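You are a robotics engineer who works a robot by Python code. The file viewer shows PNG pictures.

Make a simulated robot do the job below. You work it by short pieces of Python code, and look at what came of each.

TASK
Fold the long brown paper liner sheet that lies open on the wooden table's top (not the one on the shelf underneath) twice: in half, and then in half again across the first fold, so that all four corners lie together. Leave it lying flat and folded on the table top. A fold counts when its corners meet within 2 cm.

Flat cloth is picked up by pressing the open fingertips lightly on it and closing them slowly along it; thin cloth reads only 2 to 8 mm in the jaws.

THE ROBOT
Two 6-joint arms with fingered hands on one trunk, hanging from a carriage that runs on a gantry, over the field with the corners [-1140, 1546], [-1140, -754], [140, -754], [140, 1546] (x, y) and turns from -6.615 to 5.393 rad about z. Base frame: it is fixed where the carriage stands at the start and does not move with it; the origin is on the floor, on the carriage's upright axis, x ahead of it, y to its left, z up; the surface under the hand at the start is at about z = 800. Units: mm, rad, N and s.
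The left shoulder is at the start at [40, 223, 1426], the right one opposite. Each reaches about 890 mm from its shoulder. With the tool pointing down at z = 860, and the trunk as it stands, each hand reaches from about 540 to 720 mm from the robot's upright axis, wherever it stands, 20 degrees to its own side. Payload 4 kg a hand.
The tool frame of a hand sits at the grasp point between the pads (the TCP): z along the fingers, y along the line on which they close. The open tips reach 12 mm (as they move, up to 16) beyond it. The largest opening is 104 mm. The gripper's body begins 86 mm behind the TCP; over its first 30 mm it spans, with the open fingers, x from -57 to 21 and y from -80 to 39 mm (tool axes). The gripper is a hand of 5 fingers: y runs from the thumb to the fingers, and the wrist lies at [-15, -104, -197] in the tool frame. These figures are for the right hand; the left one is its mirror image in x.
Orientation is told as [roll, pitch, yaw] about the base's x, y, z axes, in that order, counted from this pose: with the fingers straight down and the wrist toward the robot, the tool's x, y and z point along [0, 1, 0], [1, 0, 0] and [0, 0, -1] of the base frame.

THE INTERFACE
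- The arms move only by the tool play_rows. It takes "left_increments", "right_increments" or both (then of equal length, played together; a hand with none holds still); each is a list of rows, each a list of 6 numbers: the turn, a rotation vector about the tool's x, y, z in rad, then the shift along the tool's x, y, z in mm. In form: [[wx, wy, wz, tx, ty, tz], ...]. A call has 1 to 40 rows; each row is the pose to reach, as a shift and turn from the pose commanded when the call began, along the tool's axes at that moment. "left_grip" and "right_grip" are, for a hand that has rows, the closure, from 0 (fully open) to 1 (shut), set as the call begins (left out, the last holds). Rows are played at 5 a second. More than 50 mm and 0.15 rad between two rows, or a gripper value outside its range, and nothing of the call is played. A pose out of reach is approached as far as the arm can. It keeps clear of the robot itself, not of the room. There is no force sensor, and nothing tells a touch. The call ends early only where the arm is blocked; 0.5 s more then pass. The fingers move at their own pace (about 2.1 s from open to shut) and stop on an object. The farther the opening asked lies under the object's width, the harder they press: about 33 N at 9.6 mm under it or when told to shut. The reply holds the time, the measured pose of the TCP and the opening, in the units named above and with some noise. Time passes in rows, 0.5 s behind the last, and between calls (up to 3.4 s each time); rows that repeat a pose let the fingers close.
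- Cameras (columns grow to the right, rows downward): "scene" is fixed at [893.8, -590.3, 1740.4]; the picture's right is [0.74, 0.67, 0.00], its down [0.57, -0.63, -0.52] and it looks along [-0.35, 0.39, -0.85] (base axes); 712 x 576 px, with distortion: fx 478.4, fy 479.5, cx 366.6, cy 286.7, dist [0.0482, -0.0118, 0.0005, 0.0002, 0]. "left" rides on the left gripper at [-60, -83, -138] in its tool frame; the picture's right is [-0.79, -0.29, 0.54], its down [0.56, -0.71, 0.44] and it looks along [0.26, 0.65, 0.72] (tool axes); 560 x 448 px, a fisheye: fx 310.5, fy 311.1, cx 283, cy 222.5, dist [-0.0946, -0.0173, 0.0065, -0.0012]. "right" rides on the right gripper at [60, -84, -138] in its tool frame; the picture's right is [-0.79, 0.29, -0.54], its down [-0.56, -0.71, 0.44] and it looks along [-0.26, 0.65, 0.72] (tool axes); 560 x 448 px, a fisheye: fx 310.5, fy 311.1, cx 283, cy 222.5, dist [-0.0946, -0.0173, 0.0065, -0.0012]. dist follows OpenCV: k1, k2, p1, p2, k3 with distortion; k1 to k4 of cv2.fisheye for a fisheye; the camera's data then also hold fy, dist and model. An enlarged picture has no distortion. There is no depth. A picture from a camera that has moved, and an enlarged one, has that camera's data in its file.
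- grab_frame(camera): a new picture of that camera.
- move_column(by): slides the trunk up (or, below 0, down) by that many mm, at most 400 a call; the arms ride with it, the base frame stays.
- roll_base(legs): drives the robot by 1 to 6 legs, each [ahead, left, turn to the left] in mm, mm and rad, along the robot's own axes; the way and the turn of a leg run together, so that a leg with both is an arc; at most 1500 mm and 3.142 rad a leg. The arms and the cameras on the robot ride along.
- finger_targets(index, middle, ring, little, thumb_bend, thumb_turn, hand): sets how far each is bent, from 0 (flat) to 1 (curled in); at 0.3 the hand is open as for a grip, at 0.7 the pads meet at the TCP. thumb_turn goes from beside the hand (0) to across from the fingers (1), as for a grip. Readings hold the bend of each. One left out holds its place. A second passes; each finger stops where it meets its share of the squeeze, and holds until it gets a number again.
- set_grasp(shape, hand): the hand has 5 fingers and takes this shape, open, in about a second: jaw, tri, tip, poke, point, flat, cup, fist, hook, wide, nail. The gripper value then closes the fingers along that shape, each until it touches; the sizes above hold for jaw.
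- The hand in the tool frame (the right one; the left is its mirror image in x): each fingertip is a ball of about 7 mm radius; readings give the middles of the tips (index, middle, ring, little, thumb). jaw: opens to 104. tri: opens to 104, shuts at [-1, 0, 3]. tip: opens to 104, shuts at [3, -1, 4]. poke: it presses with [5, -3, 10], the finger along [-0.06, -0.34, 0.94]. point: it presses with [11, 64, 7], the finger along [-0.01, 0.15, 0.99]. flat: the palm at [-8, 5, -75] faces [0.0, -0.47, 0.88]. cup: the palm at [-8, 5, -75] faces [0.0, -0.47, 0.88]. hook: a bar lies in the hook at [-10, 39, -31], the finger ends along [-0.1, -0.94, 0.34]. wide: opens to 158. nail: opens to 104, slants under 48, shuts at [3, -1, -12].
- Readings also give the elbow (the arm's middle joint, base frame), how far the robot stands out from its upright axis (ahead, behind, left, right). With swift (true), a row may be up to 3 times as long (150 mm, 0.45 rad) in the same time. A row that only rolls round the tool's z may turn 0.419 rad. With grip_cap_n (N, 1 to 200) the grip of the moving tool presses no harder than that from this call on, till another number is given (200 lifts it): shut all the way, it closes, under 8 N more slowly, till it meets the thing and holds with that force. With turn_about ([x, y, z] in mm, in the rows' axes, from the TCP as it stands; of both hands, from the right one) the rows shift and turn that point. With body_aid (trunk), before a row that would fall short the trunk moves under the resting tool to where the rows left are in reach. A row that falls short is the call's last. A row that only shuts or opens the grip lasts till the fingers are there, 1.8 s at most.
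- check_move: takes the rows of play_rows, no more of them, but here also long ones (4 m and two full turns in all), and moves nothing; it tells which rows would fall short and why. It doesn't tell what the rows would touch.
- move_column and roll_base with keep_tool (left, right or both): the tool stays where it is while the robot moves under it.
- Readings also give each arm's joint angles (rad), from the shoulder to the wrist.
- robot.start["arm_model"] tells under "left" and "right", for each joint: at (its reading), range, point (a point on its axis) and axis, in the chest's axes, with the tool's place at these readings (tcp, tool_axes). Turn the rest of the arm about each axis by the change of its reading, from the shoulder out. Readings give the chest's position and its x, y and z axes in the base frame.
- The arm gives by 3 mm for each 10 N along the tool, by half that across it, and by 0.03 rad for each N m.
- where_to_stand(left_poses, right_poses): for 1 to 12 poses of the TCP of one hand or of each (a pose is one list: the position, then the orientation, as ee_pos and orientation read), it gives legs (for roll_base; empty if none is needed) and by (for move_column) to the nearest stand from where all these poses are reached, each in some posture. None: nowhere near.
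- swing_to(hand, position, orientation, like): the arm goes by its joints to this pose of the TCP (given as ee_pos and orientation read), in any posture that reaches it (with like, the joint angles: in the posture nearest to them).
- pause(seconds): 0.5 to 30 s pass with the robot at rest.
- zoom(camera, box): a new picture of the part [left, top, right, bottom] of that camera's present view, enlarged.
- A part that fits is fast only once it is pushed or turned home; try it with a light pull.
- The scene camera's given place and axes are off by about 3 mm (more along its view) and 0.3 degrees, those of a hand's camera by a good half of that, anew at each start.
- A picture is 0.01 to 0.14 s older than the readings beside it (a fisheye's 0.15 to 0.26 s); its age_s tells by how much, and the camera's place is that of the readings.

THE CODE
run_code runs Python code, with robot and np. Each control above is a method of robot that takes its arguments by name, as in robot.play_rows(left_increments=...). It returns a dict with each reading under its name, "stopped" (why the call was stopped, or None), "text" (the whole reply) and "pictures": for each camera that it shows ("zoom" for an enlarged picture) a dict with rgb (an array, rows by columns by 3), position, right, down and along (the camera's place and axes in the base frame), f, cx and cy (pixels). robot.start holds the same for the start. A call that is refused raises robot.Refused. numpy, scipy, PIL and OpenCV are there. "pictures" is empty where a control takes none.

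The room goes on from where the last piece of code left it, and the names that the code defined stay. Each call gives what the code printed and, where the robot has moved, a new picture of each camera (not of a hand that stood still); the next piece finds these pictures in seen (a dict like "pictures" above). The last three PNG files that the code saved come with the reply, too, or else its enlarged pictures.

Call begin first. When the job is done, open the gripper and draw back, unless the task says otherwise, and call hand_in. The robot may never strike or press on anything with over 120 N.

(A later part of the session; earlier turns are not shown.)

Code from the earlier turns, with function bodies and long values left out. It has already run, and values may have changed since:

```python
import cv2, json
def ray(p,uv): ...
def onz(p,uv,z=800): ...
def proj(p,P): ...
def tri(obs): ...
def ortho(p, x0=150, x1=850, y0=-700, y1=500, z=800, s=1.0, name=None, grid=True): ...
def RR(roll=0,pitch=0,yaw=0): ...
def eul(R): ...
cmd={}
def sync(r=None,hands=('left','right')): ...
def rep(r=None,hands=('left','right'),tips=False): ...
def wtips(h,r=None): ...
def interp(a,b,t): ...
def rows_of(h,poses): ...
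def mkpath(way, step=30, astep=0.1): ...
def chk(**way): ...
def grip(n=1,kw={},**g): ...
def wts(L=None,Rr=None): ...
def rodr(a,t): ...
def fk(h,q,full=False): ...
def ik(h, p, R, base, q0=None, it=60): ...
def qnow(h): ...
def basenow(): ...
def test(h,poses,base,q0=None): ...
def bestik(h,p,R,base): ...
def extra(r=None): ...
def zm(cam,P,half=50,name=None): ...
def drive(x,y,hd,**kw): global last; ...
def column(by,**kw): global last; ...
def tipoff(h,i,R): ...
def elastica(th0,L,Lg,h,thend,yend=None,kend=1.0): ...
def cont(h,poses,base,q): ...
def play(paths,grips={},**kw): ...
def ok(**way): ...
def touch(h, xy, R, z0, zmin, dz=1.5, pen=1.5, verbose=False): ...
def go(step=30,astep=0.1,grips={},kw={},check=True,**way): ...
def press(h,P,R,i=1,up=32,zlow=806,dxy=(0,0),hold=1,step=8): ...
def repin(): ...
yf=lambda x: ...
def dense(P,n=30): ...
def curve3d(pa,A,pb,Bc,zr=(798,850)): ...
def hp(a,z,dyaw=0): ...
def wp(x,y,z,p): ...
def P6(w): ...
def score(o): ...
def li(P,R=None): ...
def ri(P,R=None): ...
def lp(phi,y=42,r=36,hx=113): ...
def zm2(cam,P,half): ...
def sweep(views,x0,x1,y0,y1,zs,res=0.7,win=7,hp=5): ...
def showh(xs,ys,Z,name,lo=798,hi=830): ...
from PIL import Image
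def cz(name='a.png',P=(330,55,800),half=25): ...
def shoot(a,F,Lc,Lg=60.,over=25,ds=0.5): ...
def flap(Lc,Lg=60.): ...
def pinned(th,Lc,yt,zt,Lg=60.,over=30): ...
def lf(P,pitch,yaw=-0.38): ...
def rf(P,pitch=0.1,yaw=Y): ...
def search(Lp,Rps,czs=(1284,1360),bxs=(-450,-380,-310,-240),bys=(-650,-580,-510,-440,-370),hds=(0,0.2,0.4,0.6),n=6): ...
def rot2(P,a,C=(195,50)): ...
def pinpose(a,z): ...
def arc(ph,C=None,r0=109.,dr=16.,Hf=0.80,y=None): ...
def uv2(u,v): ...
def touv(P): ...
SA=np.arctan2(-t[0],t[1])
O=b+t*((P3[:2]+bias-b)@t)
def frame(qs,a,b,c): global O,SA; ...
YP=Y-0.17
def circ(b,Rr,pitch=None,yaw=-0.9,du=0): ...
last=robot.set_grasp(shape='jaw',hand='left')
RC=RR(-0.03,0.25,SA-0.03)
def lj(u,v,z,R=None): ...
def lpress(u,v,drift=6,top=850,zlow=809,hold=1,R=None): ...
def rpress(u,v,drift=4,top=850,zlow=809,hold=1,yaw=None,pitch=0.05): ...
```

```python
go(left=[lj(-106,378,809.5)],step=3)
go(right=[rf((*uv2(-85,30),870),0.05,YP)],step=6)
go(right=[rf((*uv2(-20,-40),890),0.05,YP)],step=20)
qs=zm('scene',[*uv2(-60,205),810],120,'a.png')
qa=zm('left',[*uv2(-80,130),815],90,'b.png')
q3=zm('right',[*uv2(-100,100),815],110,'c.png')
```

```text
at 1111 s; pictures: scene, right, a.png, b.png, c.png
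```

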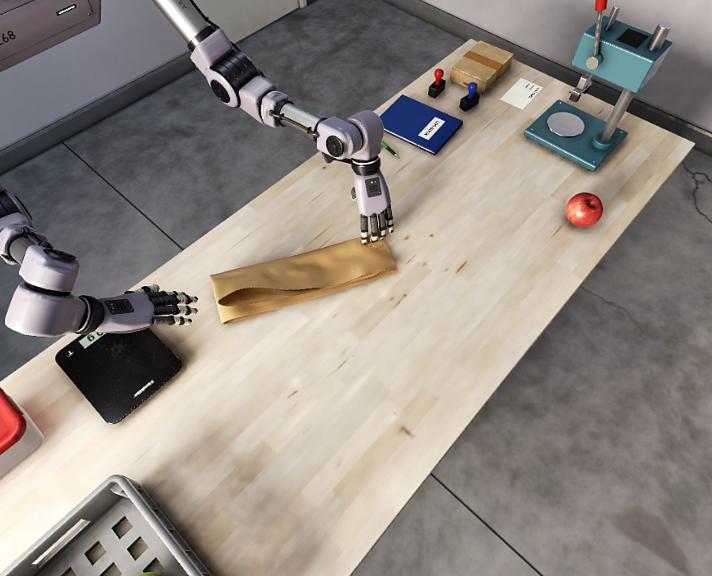

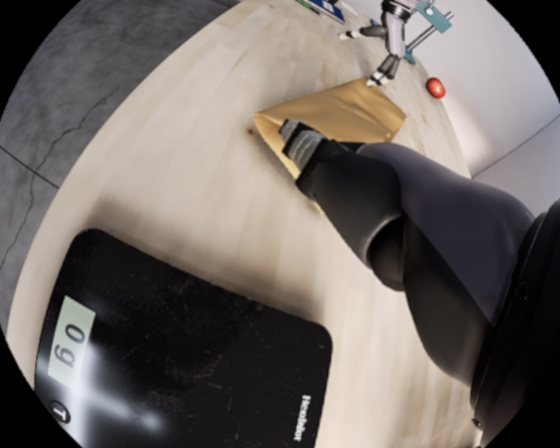

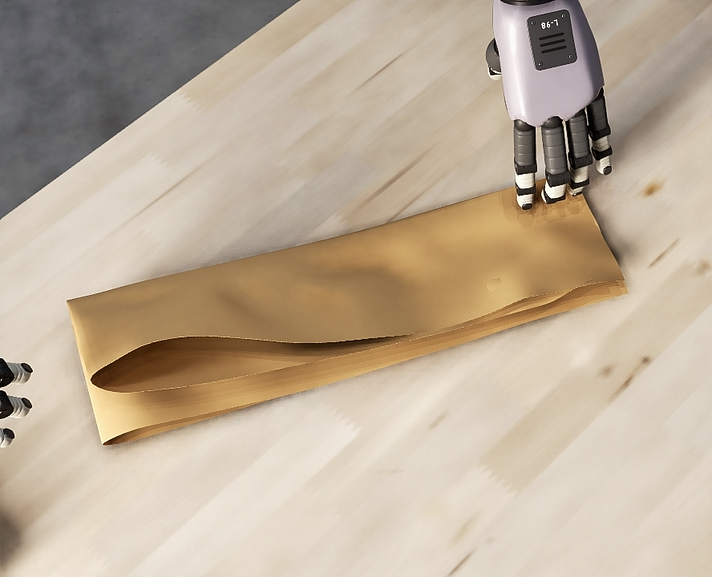

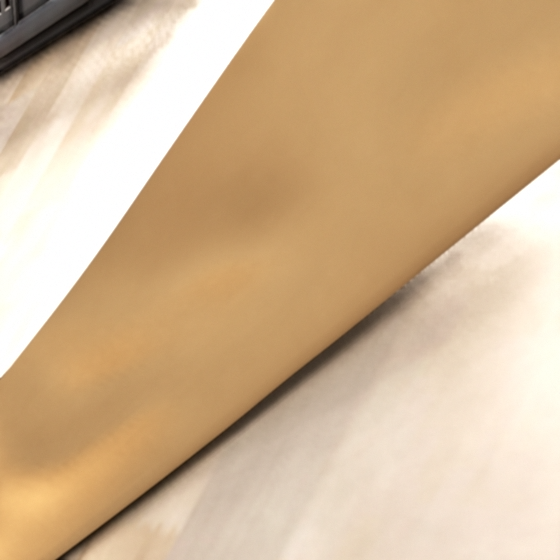

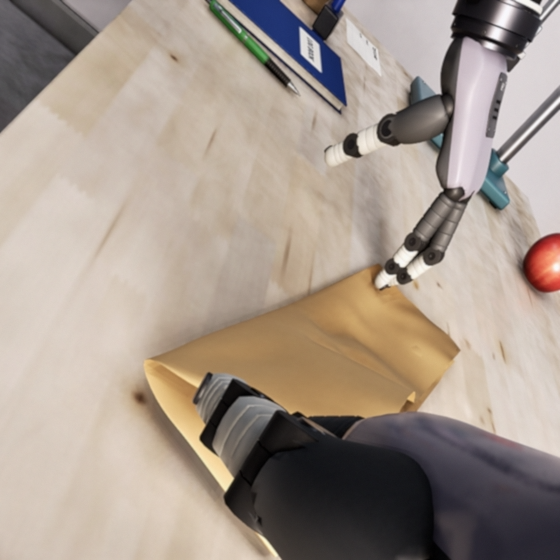

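```python
drive(-240,-255,0.035,keep_tool='left')
print(touv(wtips('left')[:3]),wtips('left')[:3,2], touv(wtips('right')[1]))
for v in (30,60,90,120,150,180):
    print(v,ok(right=[rf((*uv2(-88,v),900),0.05,YP),rf((*uv2(-88,v),806),0.05,YP)])[:110])
qs=zm('scene',[*uv2(-60,205),810],120,'a.png')
```

```text
base [-237.1, -257.0, 0.035] [-235.4, -256.0, 1318.0] None
[[-105.2  359.1]
 [-104.   380. ]
 [-102.7  400.3]] [812.4 810.2 813.1] [-60.3  36.4]
30 every row is in reach
60 every row is in reach
90 every row is in reach
120 every row is in reach
150 every row is in reach
180 every row is in reach
at 1117 s; pictures: scene, right, a.png
```

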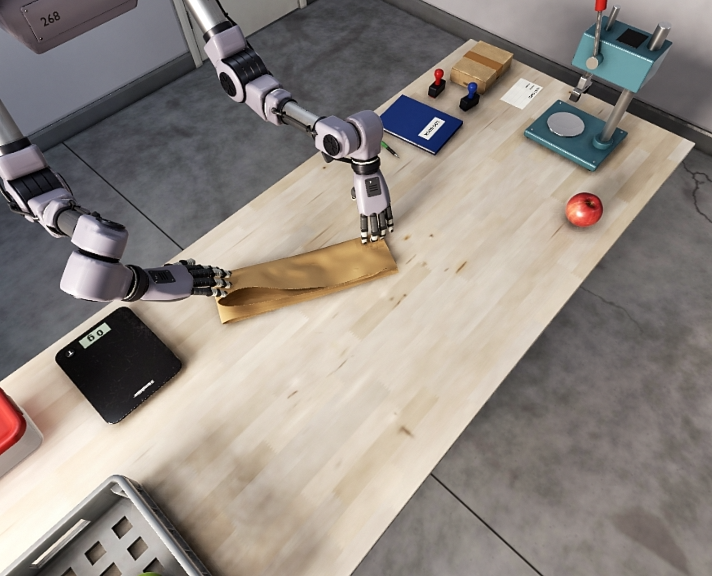

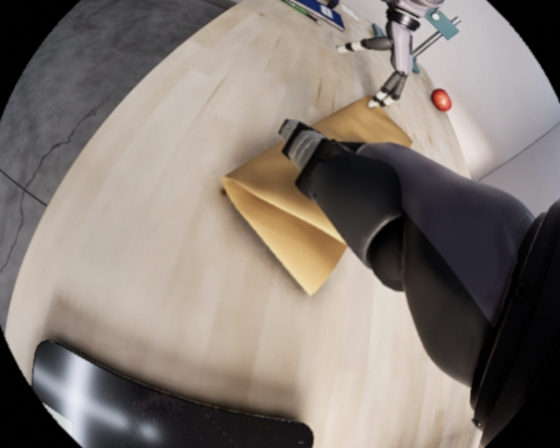

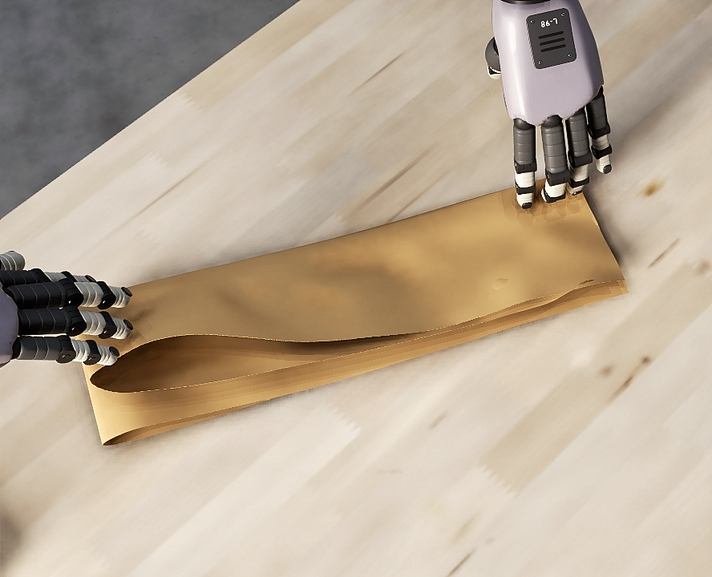

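```python
go(right=[rf((*uv2(-100,36),895),0.05,YP),rf((*uv2(-102,150),895),0.05,YP)],step=20)
for v in (150,127,104):
    rpress(-105,v,top=875,drift=3,zlow=806.5,hold=1)
qs=zm('scene',[*uv2(-60,205),810],120,'a.png')
for v in (81,58,36,14):
    rpress(-105,v,top=870,drift=3,zlow=806.5,hold=1)
qs=zm('scene',[*uv2(-60,205),810],120,'b.png')
go(right=[rf((*uv2(-103,14),880),0.05,YP)],step=8)
go(right=[rf((*uv2(0,-60),890),0.05,YP)],step=20)
qs=zm('scene',[*uv2(-60,205),810],120,'c.png')
```

```text
press -105 150 tips z [808.2 809.7 810.1] uv [[-124.0, 129.0], [-105.0, 151.0], [-78.0, 146.0]]
press -105 127 tips z [806.2 808.5 807.5] uv [[-124.0, 105.0], [-107.0, 128.0], [-77.0, 124.0]]
press -105 104 tips z [807.  807.3 807.3] uv [[-124.0, 83.0], [-105.0, 105.0], [-77.0, 101.0]]
press -105 81 tips z [806.1 808.2 807.1] uv [[-125.0, 59.0], [-106.0, 82.0], [-78.0, 78.0]]
press -105 58 tips z [806.8 807.7 807.7] uv [[-123.0, 36.0], [-105.0, 58.0], [-76.0, 55.0]]
press -105 36 tips z [808.7 809.4 809.3] uv [[-124.0, 15.0], [-104.0, 37.0], [-78.0, 32.0]]
press -105 14 tips z [810.2 811.1 810.8] uv [[-124.0, -7.0], [-106.0, 16.0], [-77.0, 12.0]]
at 1168 s; pictures: scene, right, a.png, b.png, c.png
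```

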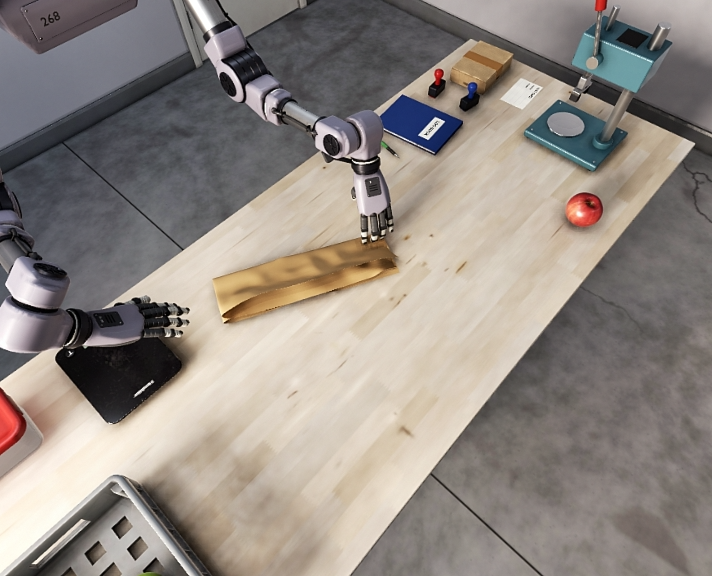

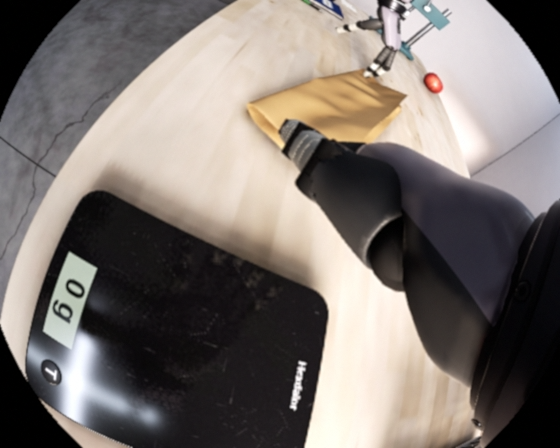

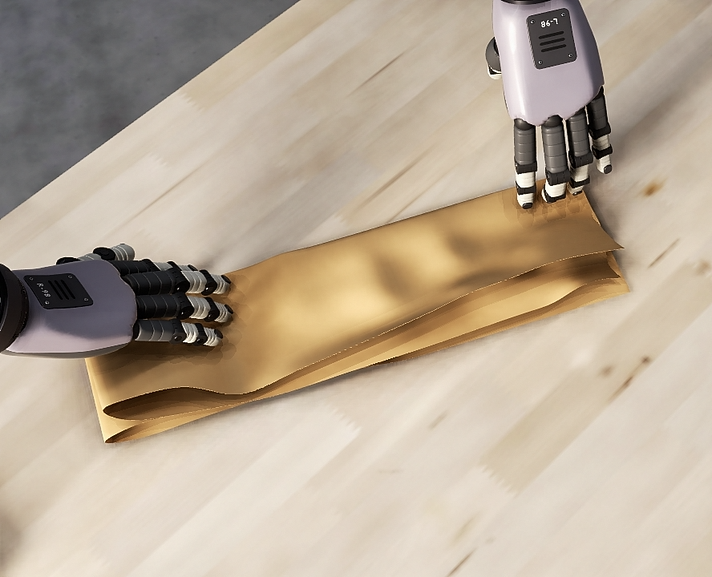

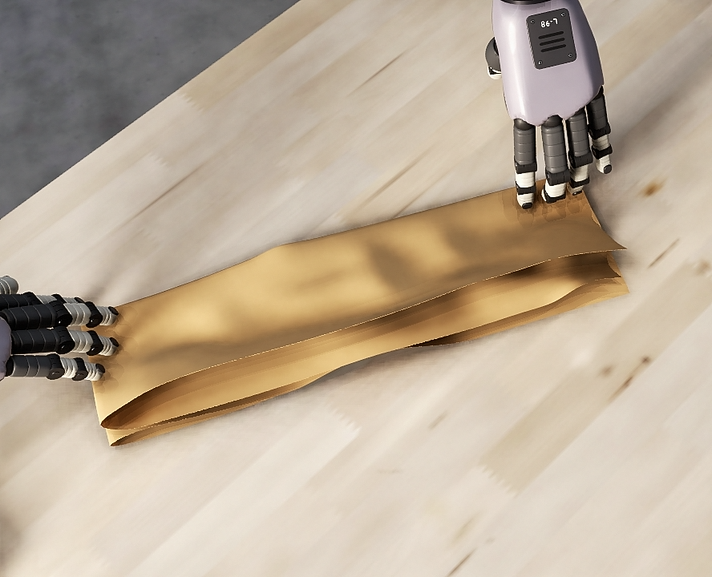

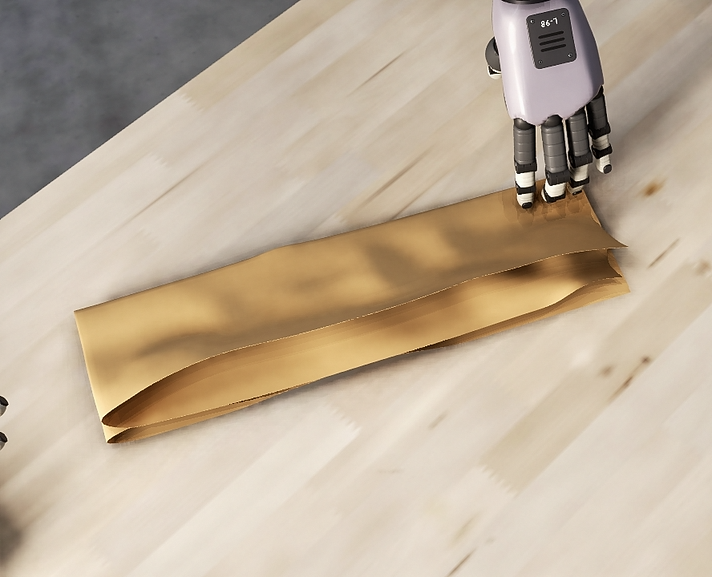

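```python
go(left=[lj(-107,379,830)],step=4)
go(left=[lj(-125,385,880),lj(-140,470,900)],step=15)
robot.pause(seconds=2)
qs=zm('scene',[*uv2(-60,205),810],120,'a.png')
qa=zm('left',[*uv2(-60,380),815],120,'b.png')
q3=zm('right',[*uv2(-70,100),815],110,'c.png')
```

```text
at 1178 s; pictures: scene, left, a.png, b.png, c.png
```

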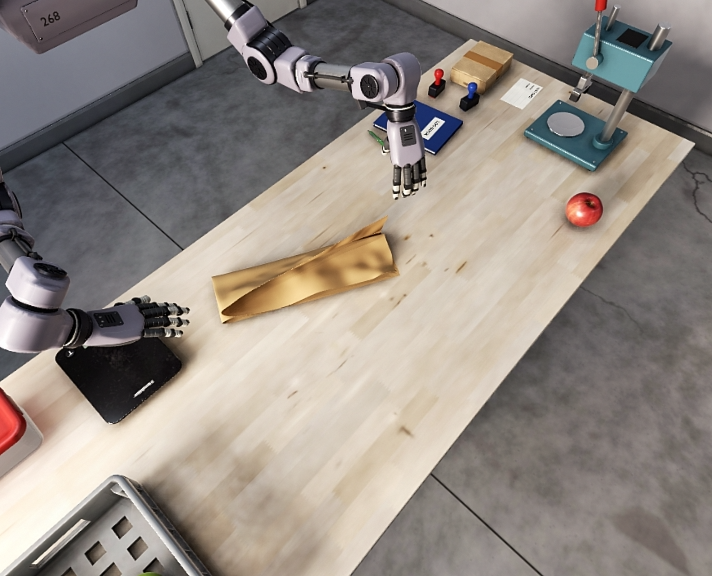

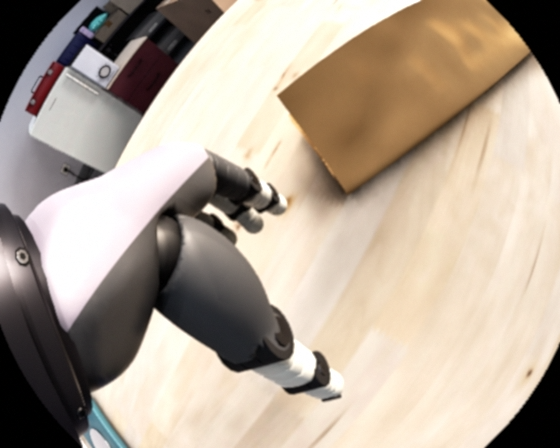

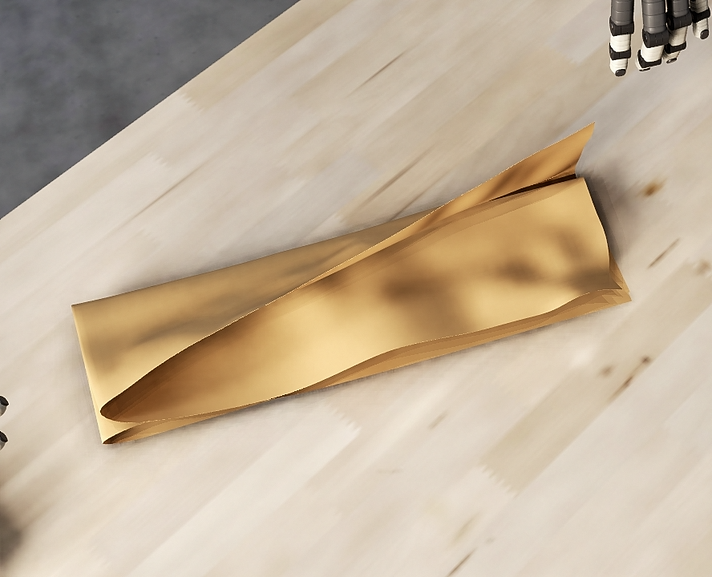

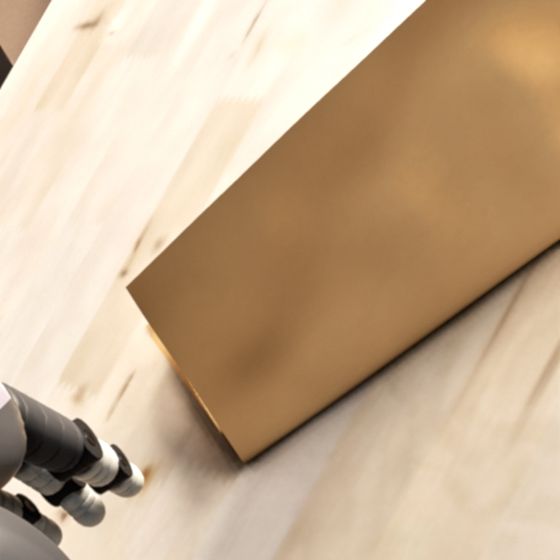

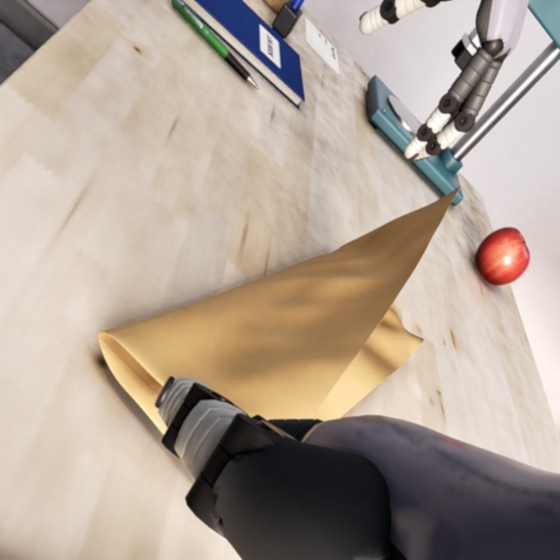

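```python
R0_=RR(-0.03,0.05,SA-0.03)
w=[lj(-160,470,905,R0_),lj(-160,330,895,R0_),lj(-125,330,888,R0_),lj(-85,330,878,R0_),lj(-58,330,858,RC),lj(-42,330,832,RC),lj(-40,330,818,RC)]
print(ok(left=w))
go(left=w[:2],step=20)
go(left=w[2:],step=6,astep=0.05)
qs=zm('scene',[*uv2(-60,205),810],120,'a.png')
go(left=[lj(-42,330,850,RC),lj(-60,330,900,RC)],step=4)
go(left=[lj(-140,470,905,RC)],step=20)
qs=zm('scene',[*uv2(-60,205),810],120,'b.png')
```

```text
every row is in reach
at 1198 s; pictures: scene, left, a.png, b.png
```

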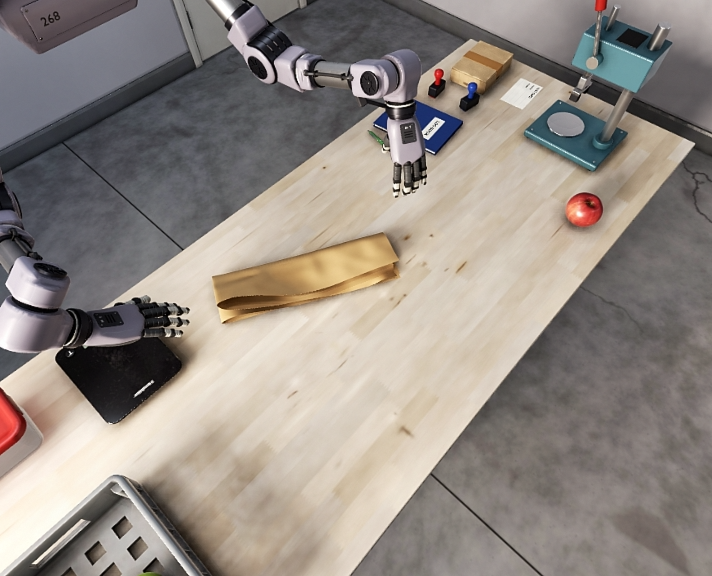

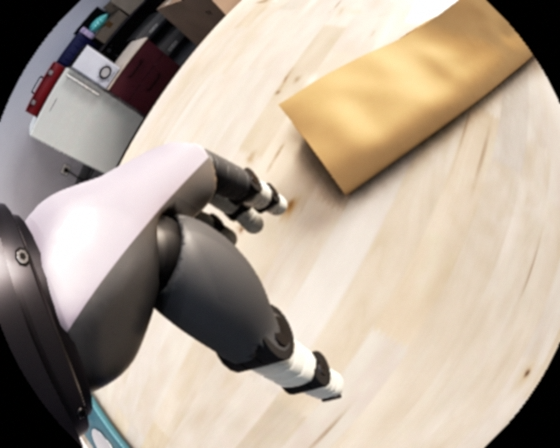

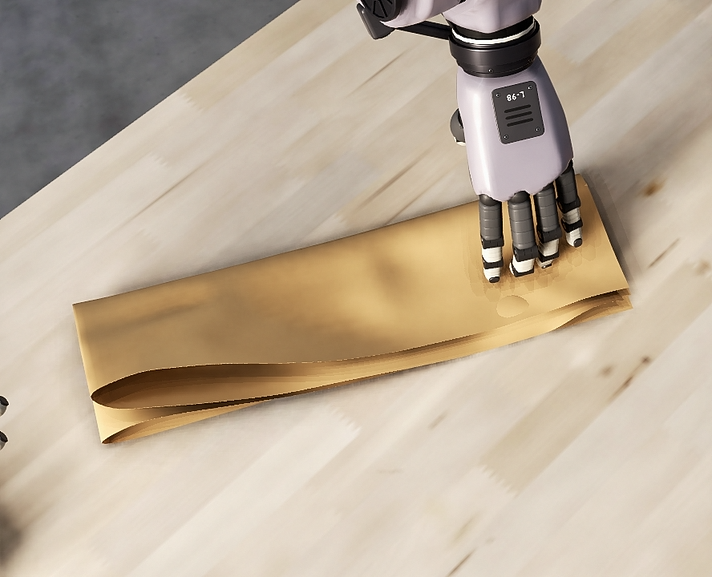

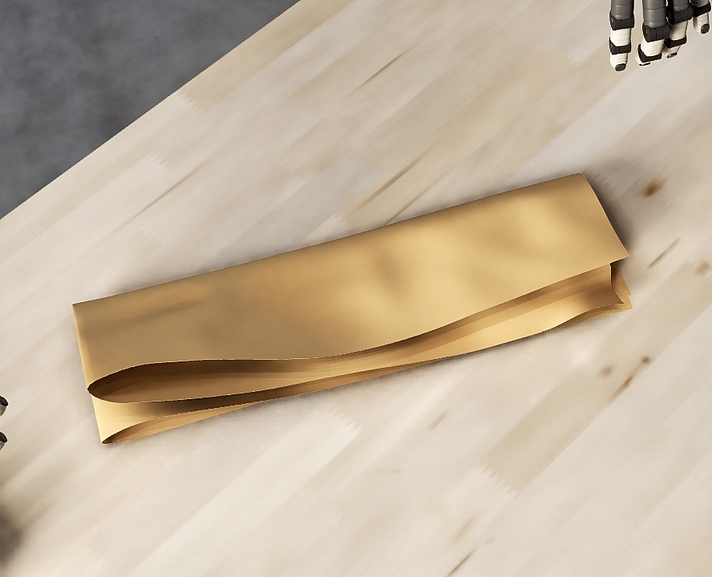

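```python
camL=np.array([-60,-83,-138.]); lookL=np.array([0.26,0.65,0.72]); rightL=np.array([-0.79,-0.29,0.54]); downL=np.array([0.56,-0.71,0.44])
tgt=np.array([*uv2(-60,410),820])
for pit,yaw in ((-0.5,-1.5),(-0.6,-1.7),(-0.7,-1.7),(-0.4,-1.7),(-0.6,-1.9)):
    R=RR(0,pit,yaw); c=np.array([*uv2(-70,640),915]); p=c-R@camL
    d=R.T@(tgt-c); d/=np.linalg.norm(d)
    tips=p+np.array(last['left_fingertips'])@R.T
    print(pit,yaw,'p',p.round(0),'ang right',np.degrees(np.arctan2(d@rightL,d@lookL)).round(),'down',np.degrees(np.arctan2(d@downL,d@lookL)).round(),'min tip z',tips[:,2].min().round(),touv(tips).round(0)[[1,4]].tolist())
```

```text
-0.5 -1.5 p [648.  23. 834.] ang right 39.0 down -23.0 min tip z 803.0 [[92.0, 516.0], [28.0, 599.0]]
-0.6 -1.7 p [619.   5. 848.] ang right 32.0 down -11.0 min tip z 812.0 [[66.0, 482.0], [21.0, 570.0]]
-0.7 -1.7 p [618.  -1. 863.] ang right 35.0 down -6.0 min tip z 823.0 [[67.0, 479.0], [25.0, 561.0]]
-0.4 -1.7 p [621.  21. 820.] ang right 26.0 down -21.0 min tip z 795.0 [[62.0, 492.0], [13.0, 591.0]]
-0.6 -1.9 p [587.  -0. 848.] ang right 23.0 down -5.0 min tip z 812.0 [[32.0, 458.0], [6.0, 553.0]]
at 1198 s; pictures: none, as the robot has not moved
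```

```python
RV=RR(0,-0.45,-1.75); cV=np.array([*uv2(-70,650),965]); pV=cV-RV@camL
print(pV,(pV+np.array(last['left_fingertips'])@RV.T).round(0))
for b in [(-30,-250,0.0,1318),(0,-200,-0.2,1318),(-50,-150,-0.3,1318),(-100,-100,-0.3,1318),(0,-100,-0.4,1318)]:
    q,e,m,pts=ik('left',pV,RV,b,qnow('left'),80); print(b,q.round(2),round(e,3),round(m,2),pts[2].round(0))
```

```text
[617.7  23.  876.8] [[598. -28. 900.]
 [618. -32. 900.]
 [638. -35. 902.]
 [664. -28. 917.]
 [627.  75. 849.]]
(-30, -250, 0.0, 1318) [ 1.2  0.2  0.1  1.  -1.8 -2.1] 0.305 0.02 [ 306.   58. 1162.]
(0, -200, -0.2, 1318) [ 0.8  0.4  0.6  1.3 -1.8 -1.9] 0.073 0.17 [ 392.   88. 1184.]
(-50, -150, -0.3, 1318) [ 0.9  0.4  0.5  1.3 -1.8 -1.9] 0.138 0.23 [ 377.  101. 1205.]
(-100, -100, -0.3, 1318) [ 1.1  0.3  0.1  1.2 -1.7 -2. ] 0.257 0.09 [ 303.  135. 1148.]
(0, -100, -0.4, 1318) [ 0.5  0.6  1.   1.6 -1.6 -1.6] 0.0 0.37 [ 349.  194. 1078.]
at 1198 s; pictures: none, as the robot has not moved
```

```python
go(left=[(cmd['left'][0]+[-40,0,70],None)],right=[(cmd['right'][0]+[0,0,80],None)])
drive(10,-110,-0.4)
rep(tips=True)
w=[(pV+[0,0,60],RV),(pV,RV)]
print(ok(left=w))
go(left=w)
qa=zm('left',[*uv2(-60,410),825],70,'b.png')
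qs=zm('scene',[*uv2(-60,400),825],45,'a.png')
```

```text
base [8.3, -110.7, -0.405] [8.9, -111.6, 1318.2] None
left [666.6 -67.1 990.4] d [0. 0. 0.] ori [-0.031, 0.249, -0.969] w 97.0 bend [0.3, 0.3, 0.3, 0.3, 0.33, 0.97]
   tips [[689.5, -119.1, 973.7], [706.5, -107.9, 972.7], [724.1, -96.7, 974.2], [744.4, -83.6, 992.8], [633.3, -18.9, 1003.1]]
right [ 330.7 -634.2  955.6] d [0. 0. 0.] ori [-0.001, 0.055, 0.96] w 36.9 bend [0.04, 0.0, 0.04, 0.03, 0.7, 0.0]
   tips [[371.3, -549.9, 970.0], [399.9, -552.4, 970.6], [413.7, -577.3, 970.5], [422.5, -606.6, 985.8], [331.1, -563.6, 998.8]]
every row is in reach
at 1209 s; pictures: scene, right, left, b.png, a.png
```

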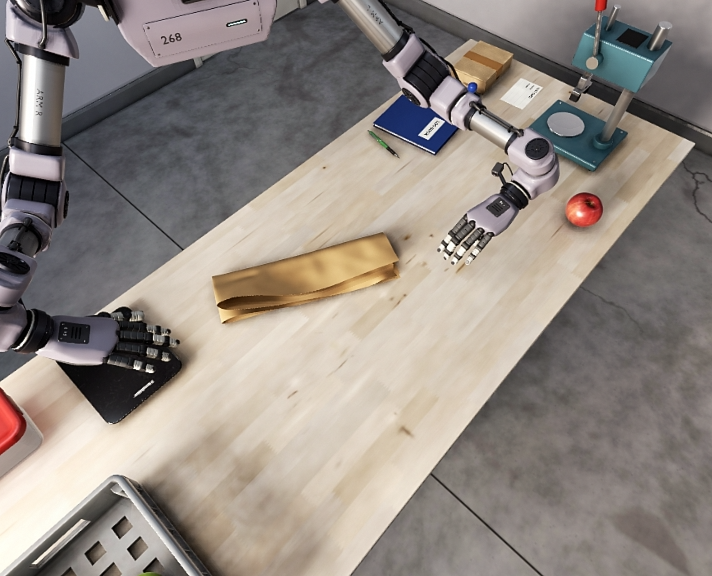

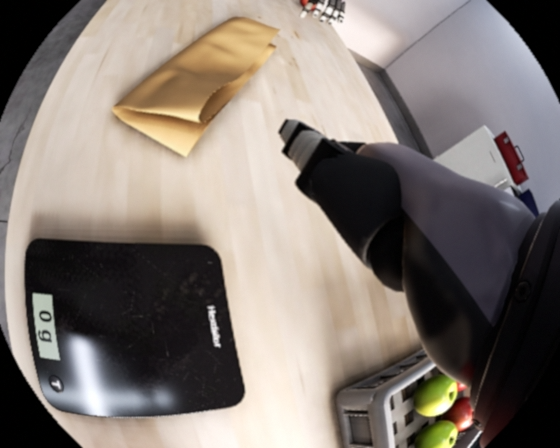

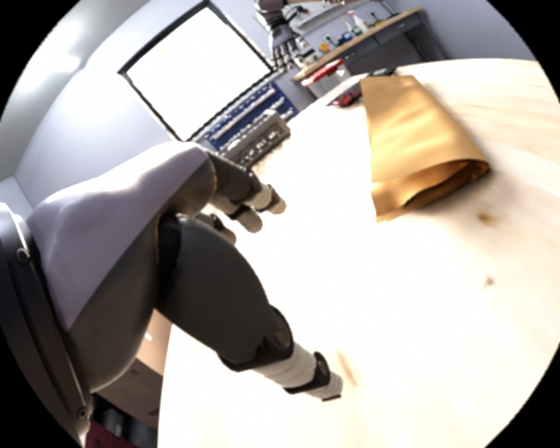

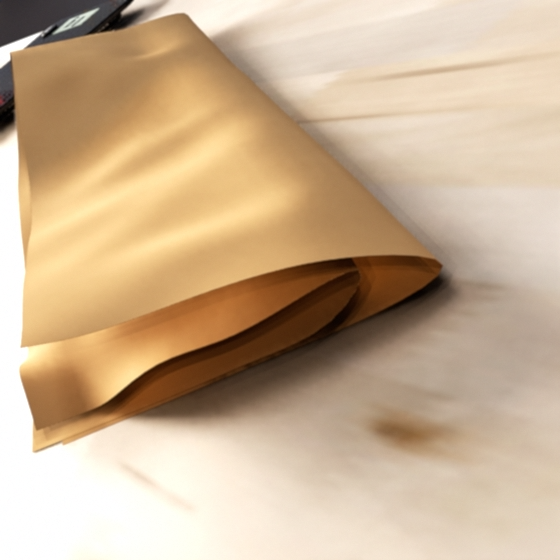

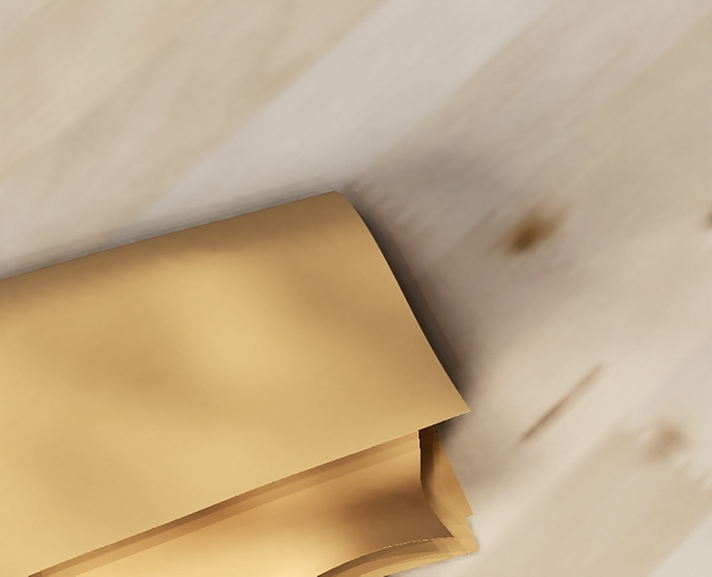

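```python
def profile(p,v,name,u0=-150,u1=40,z0=790,z1=890,s=5):
    us=np.arange(u0,u1,1/s); zs=np.arange(z1,z0,-1/s); U,Z=np.meshgrid(us,zs)
    n=np.array([np.cos(SA),np.sin(SA)]); t=np.array([-n[1],n[0]])
    P=np.stack([O[0]+U*n[0]+v*t[0],O[1]+U*n[1]+v*t[1],Z],-1).reshape(-1,3)
    uv=proj(p,P).astype(np.float32)
    im=cv2.remap(np.ascontiguousarray(p['rgb']),uv[:,0].reshape(U.shape),uv[:,1].reshape(U.shape),cv2.INTER_CUBIC)
    for u in range(int(np.ceil(u0/20))*20,u1,20):
        for z in range(800,z1,20): cv2.drawMarker(im,(int((u-u0)*s),int((z1-z)*s)),(0,0,255),cv2.MARKER_CROSS,5,1)
        cv2.putText(im,str(u),(int((u-u0)*s)-12,12),0,0.4,(0,0,255),1)
    for z in range(800,z1,20): cv2.putText(im,str(z),(0,int((z1-z)*s)+4),0,0.4,(0,0,255),1)
    Image.fromarray(im).save(name)
for nm,a,b in (('Bnear',(22,346),(469,410)),('Tnear',(37,429),(453,536)),('Tfar',(33,451),(479,550)),('Bfar',(62,444),(473,515))):
    X,e=tri([(qa,a),(qs,b)]); print(nm,touv(X),X[2].round(1),np.round(e,1))
profile(qa,408,'a.png')
q3=zm('right',[*uv2(-60,0),825],60,'c.png')
profile(q3,-6,'b.png')
```

```text
Bnear [ -1.5 408.2] 844.0 [2.7 2.7]
Tnear [ 14.2 399.5] 803.8 [2.5 2.5]
Tfar [ 18.6 406.2] 799.3 [2.6 2.6]
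Bfar [  6.4 409.2] 799.1 [2.5 2.5]
at 1211 s; pictures: a.png, c.png, b.png
```

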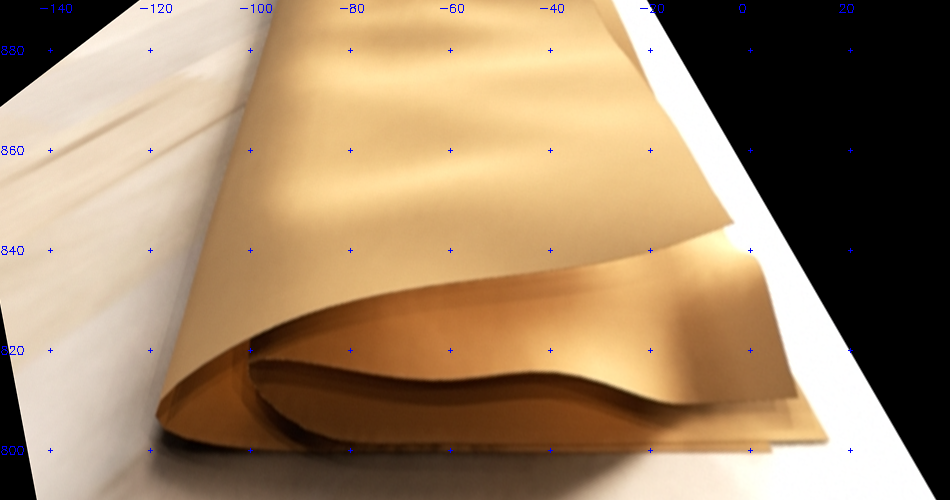

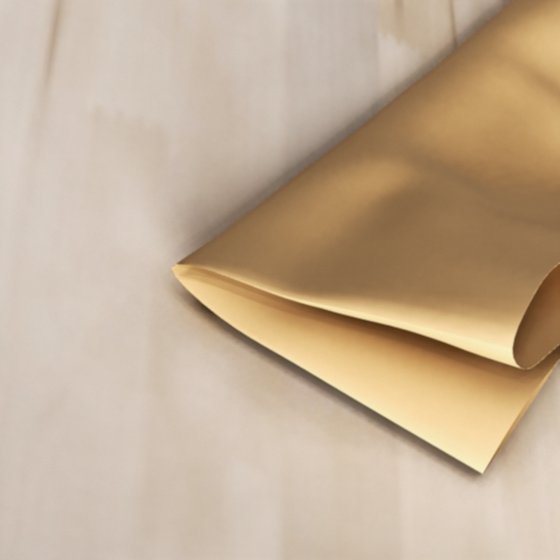

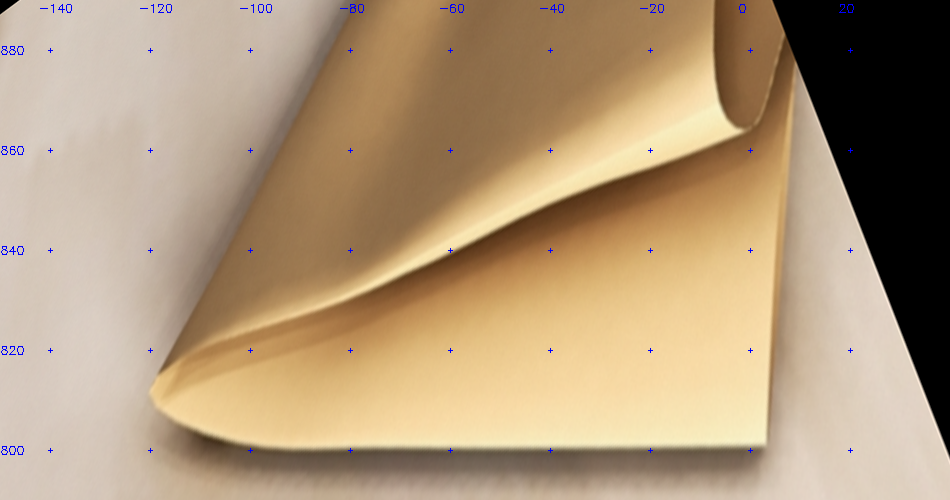

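```python
def viewL(name='a.png',v=408,half=70):
    global qa
    p,R=cmd['left']
    if np.linalg.norm(p-pV)>5:
        go(left=[(np.array([p[0],p[1],max(p[2],930)]),R)],step=15)
        go(left=[(pV+[0,0,60],RV),(pV,RV)],step=35,astep=0.12)
    qa=zm('left',[*uv2(-60,v),825],half); profile(qa,v,name)
def leaveL(u,v,R=None,z=900):
    R=RC if R is None else R
    go(left=[(pV+[0,0,60],RV),lj(u,v,930,R),lj(u,v,z,R)],step=35,astep=0.12)
for v in (200,250,300,378):
    print(v,ok(left=[(pV+[0,0,60],RV),lj(-110,v,930),lj(-110,v,805)])[:120])
```

```text
200 left hand would fall short: row 2, 3 (row 2: the arm would meet the robot's body; short by 155.0 mm and 0.541 rad; no cl
250 left hand would fall short: row 2, 3 (row 2: the arm would meet the robot's body; short by 116.0 mm and 0.454 rad; no cl
300 left hand would fall short: row 2, 3 (row 2: the arm would meet the robot's body; short by 79.0 mm and 0.349 rad; no cle
378 left hand would fall short: row 2, 3 (row 2: the arm would meet the robot's body; short by 21.0 mm and 0.105 rad; the la
at 1214 s; pictures: scene
```

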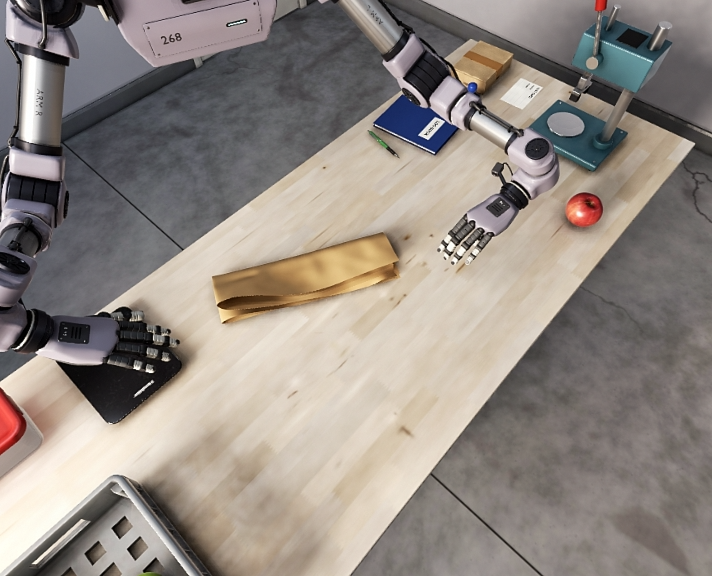

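```python
RV2=RR(0,-0.45,-1.6); pV2=np.array([*uv2(-90,610),960])-RV2@camL
RC2=RR(-0.03,0.25,-1.0)
Lp=[(pV2,RV2),(pV2+[0,0,50],RV2),lj(-110,390,900,RC2),lj(-110,390,806,RC2),lj(-110,260,806,RC2)]
Rps=[rf((*uv2(-110,10),806),0.05,YP),rf((*uv2(-110,120),806),0.05,YP),rf((*uv2(-30,30),806),0.05,YP)]
search(Lp,Rps,czs=(1240,1318),bxs=(-160,-100,-40,20),bys=(-400,-330,-260,-190,-120),hds=(-0.45,-0.3,-0.15,0,0.15),n=8)
```

```text
(-0.3, -0.27, -0.3, 0.1, (-40, -190, -0.3, 1318))
(-0.37, -0.37, -0.24, 0.03, (-40, -120, -0.45, 1318))
at 1214 s; pictures: none, as the robot has not moved
```

```python
go(left=[(pV+[-60,0,110],RV),(np.array([600,0,990.]),RR(0,0.1,-1.0))],step=35,astep=0.12)
drive(-238,-300,0.035)
rep(tips=True)
last=robot.finger_targets(index=0.3,middle=0.3,ring=0.3,little=0.25,hand='left')
T=np.array(last['left_fingertips']); print(T,(T@RC.T).round(1))
for v in (200,230,260,378):
    print(v,ok(left=[lj(-110,v,930),lj(-110,v,804)])[:120])
```

```text
base [-235.5, -296.3, 0.041] [-236.7, -298.5, 1318.0] None
left [247.5  53.7 991.1] d [0. 0. 0.] ori [-0.001, 0.101, -0.561] w 97.0 bend [0.3, 0.3, 0.3, 0.3, 0.33, 0.97]
   tips [[290.7, 14.2, 982.5], [302.1, 31.1, 982.2], [313.6, 48.4, 984.4], [324.5, 69.4, 1003.6], [196.8, 85.4, 995.1]]
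right [ 276.2 -634.1  955. ] d [0. 0. 0.] ori [-0.002, 0.054, 1.4] w 36.9 bend [0.04, 0.0, 0.04, 0.03, 0.7, 0.0]
   tips [[277.0, -540.6, 969.5], [303.9, -530.6, 970.1], [327.1, -547.2, 970.0], [347.5, -570.0, 985.3], [246.5, -570.1, 998.3]]
[[-10.5  58.2   2.8]
 [  9.9  58.9   3. ]
 [ 30.7  59.2   0.7]
 [ 54.3  56.7 -19. ]
 [ -0.1 -59.9   2.1]] [[ 42.8 -37.3 -16.8]
 [ 53.5 -19.9 -17.8]
 [ 64.7  -2.2 -16.2]
 [ 78.8  17.5   2.8]
 [-50.7  29.4  12.8]]
200 left hand would fall short: row 1, 2 (row 1: the arm would meet the robot's body; short by 78.0 mm and 0.052 rad; no cle
230 left hand would fall short: row 1, 2 (row 1: the arm would meet the robot's body; short by 41.0 mm and 0.035 rad; the la
260 every row is in reach
378 every row is in reach
at 1225 s; pictures: scene, right, left
```

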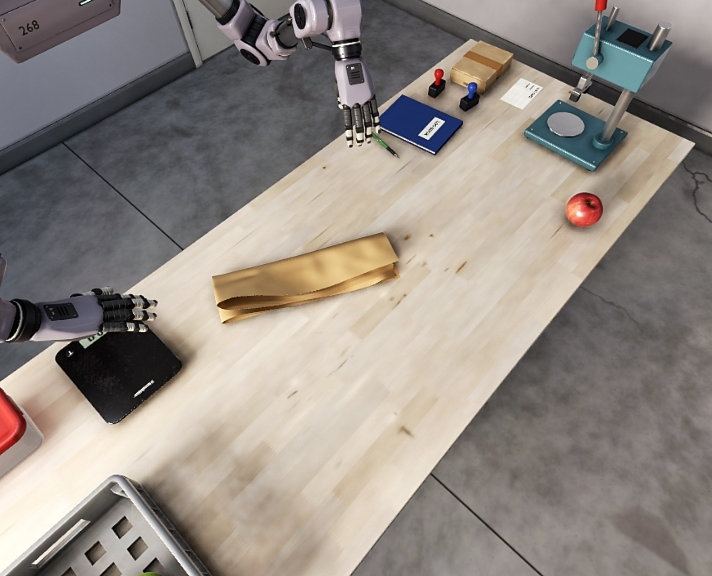

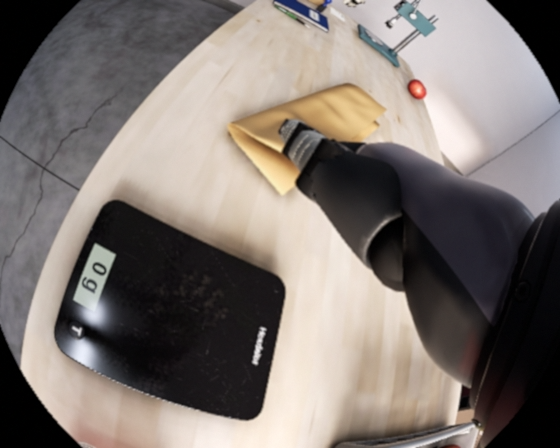

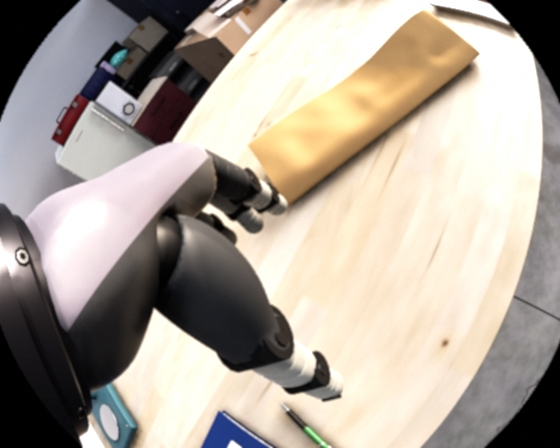

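```python
go(left=[lj(-108,382,900)],step=35)
lpress(-110,382,drift=2,top=845,zlow=804,hold=3)
qs=zm('scene',[*uv2(-60,380),815],45,'a.png')
lpress(-110,328,drift=2,top=845,zlow=804,hold=3)
lpress(-110,272,drift=2,top=845,zlow=804,hold=3)
go(left=[lj(-110,272,850),lj(-150,330,900)],step=8)
qs=zm('scene',[*uv2(-60,205),810],120,'b.png')
q2=zm('scene',[*uv2(-60,400),825],45,'c.png')
```

```text
press -110 382 tips z [810.2 808.8 810.9] uv [-108.2  383.6]
press -110 328 tips z [810.2 808.9 810.9] uv [-107.3  328.1]
press -110 272 tips z [809.6 807.  810.3] uv [-106.4  272.2]
at 1243 s; pictures: scene, left, a.png, b.png, c.png
```

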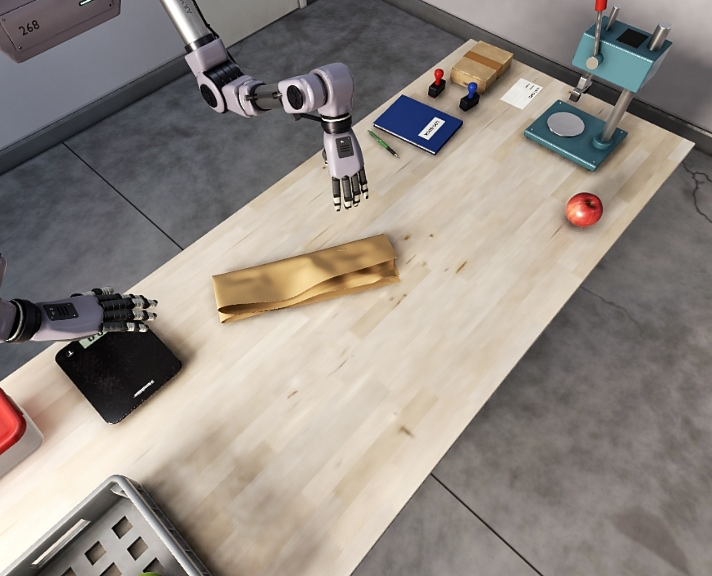

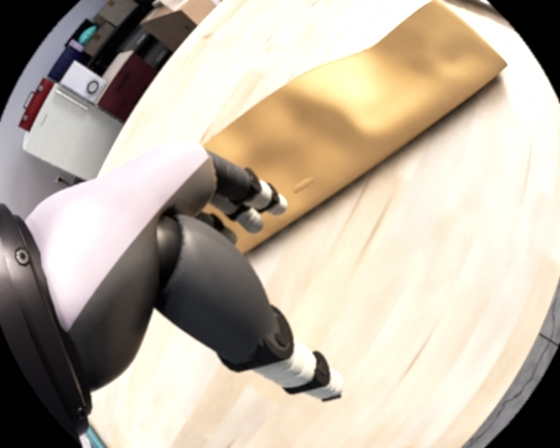

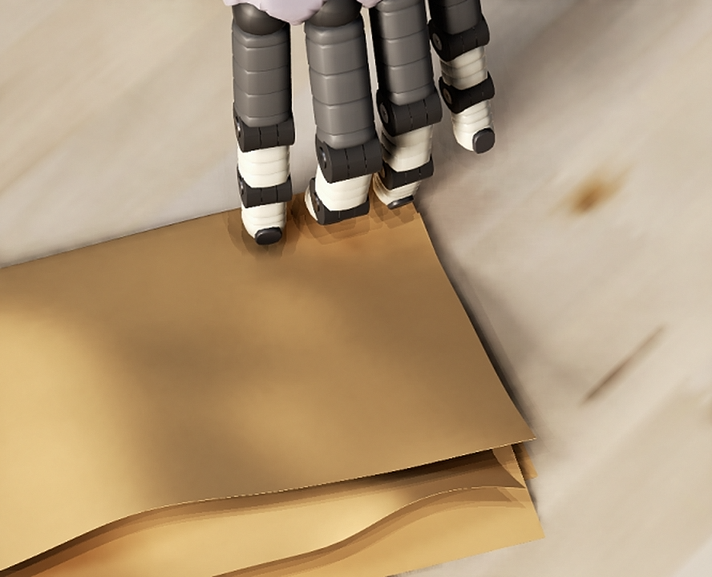

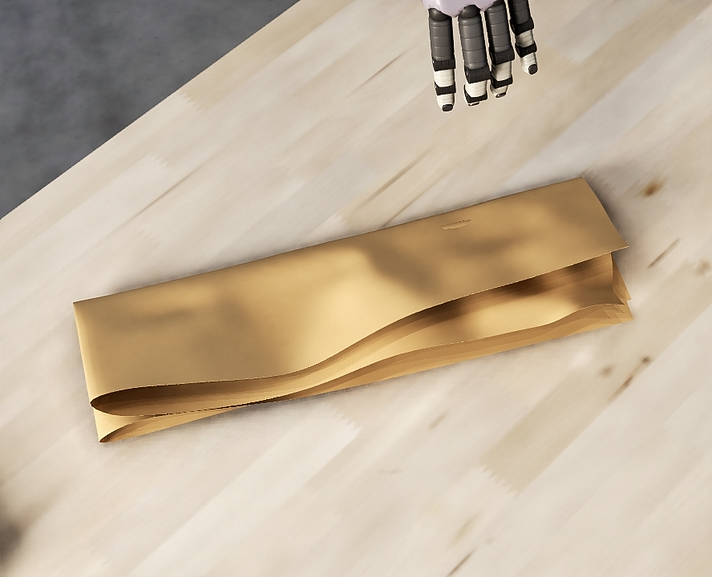

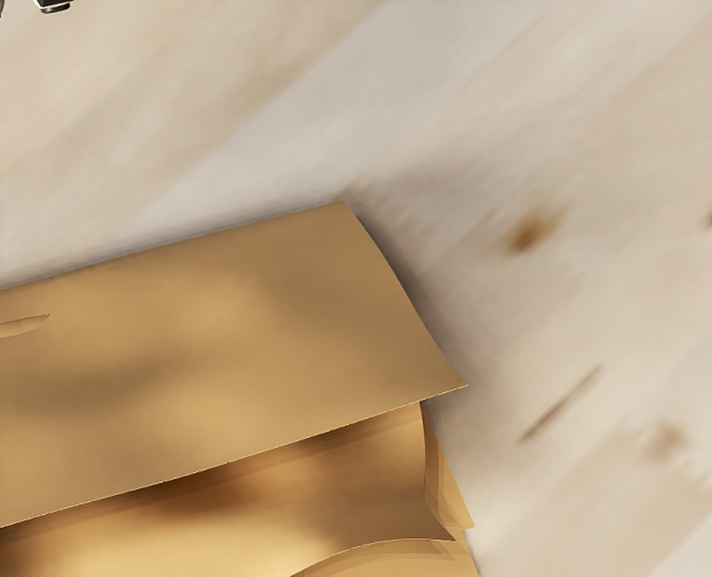

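```python
last=robot.set_grasp(shape='jaw',hand='left')
def toview():
    go(left=[(np.array([250,50,990.]),RR(0,0.1,-0.56))],right=[rf((304,-530,970),0.05,YP)],step=35,astep=0.12)
    drive(10,-110,-0.4)
    go(left=[(pV+[0,0,60],RV),(pV,RV)],step=35,astep=0.12)
def fromview(b=(-238,-300,0.035)):
    go(left=[(pV+[-60,0,110],RV),(np.array([600,0,990.]),RR(0,0.1,-1.0))],step=35,astep=0.12)
    drive(*b)
toview()
qa=zm('left',[*uv2(-60,410),825],70,'b.png'); profile(qa,408,'a.png')
RV3=RR(0,-0.75,-1.8); pV3=np.array([*uv2(-75,680),900])-RV3@camL
print(pV3,(pV3+np.array(last['left_fingertips'])@RV3.T).round(0),ok(left=[(pV3,RV3)]))
q3=zm('right',[*uv2(-60,200),825],100,'c.png')
```

```text
base [9.0, -112.9, -0.401] [5.0, -114.8, 1317.8] None
[615.9  30.6 855.6] [[596. -10. 893.]
 [615. -17. 892.]
 [636. -19. 895.]
 [662.  -7. 904.]
 [625.  72. 813.]] left hand would fall short: row 1 (row 1: the arm is stretched; short by 9.0 mm and 0.105 rad; the last pose is in reach with the trunk moved by -150.0 mm; with body_aid the robot looks for a place fr
at 1254 s; pictures: scene, right, left, b.png, a.png, c.png
```

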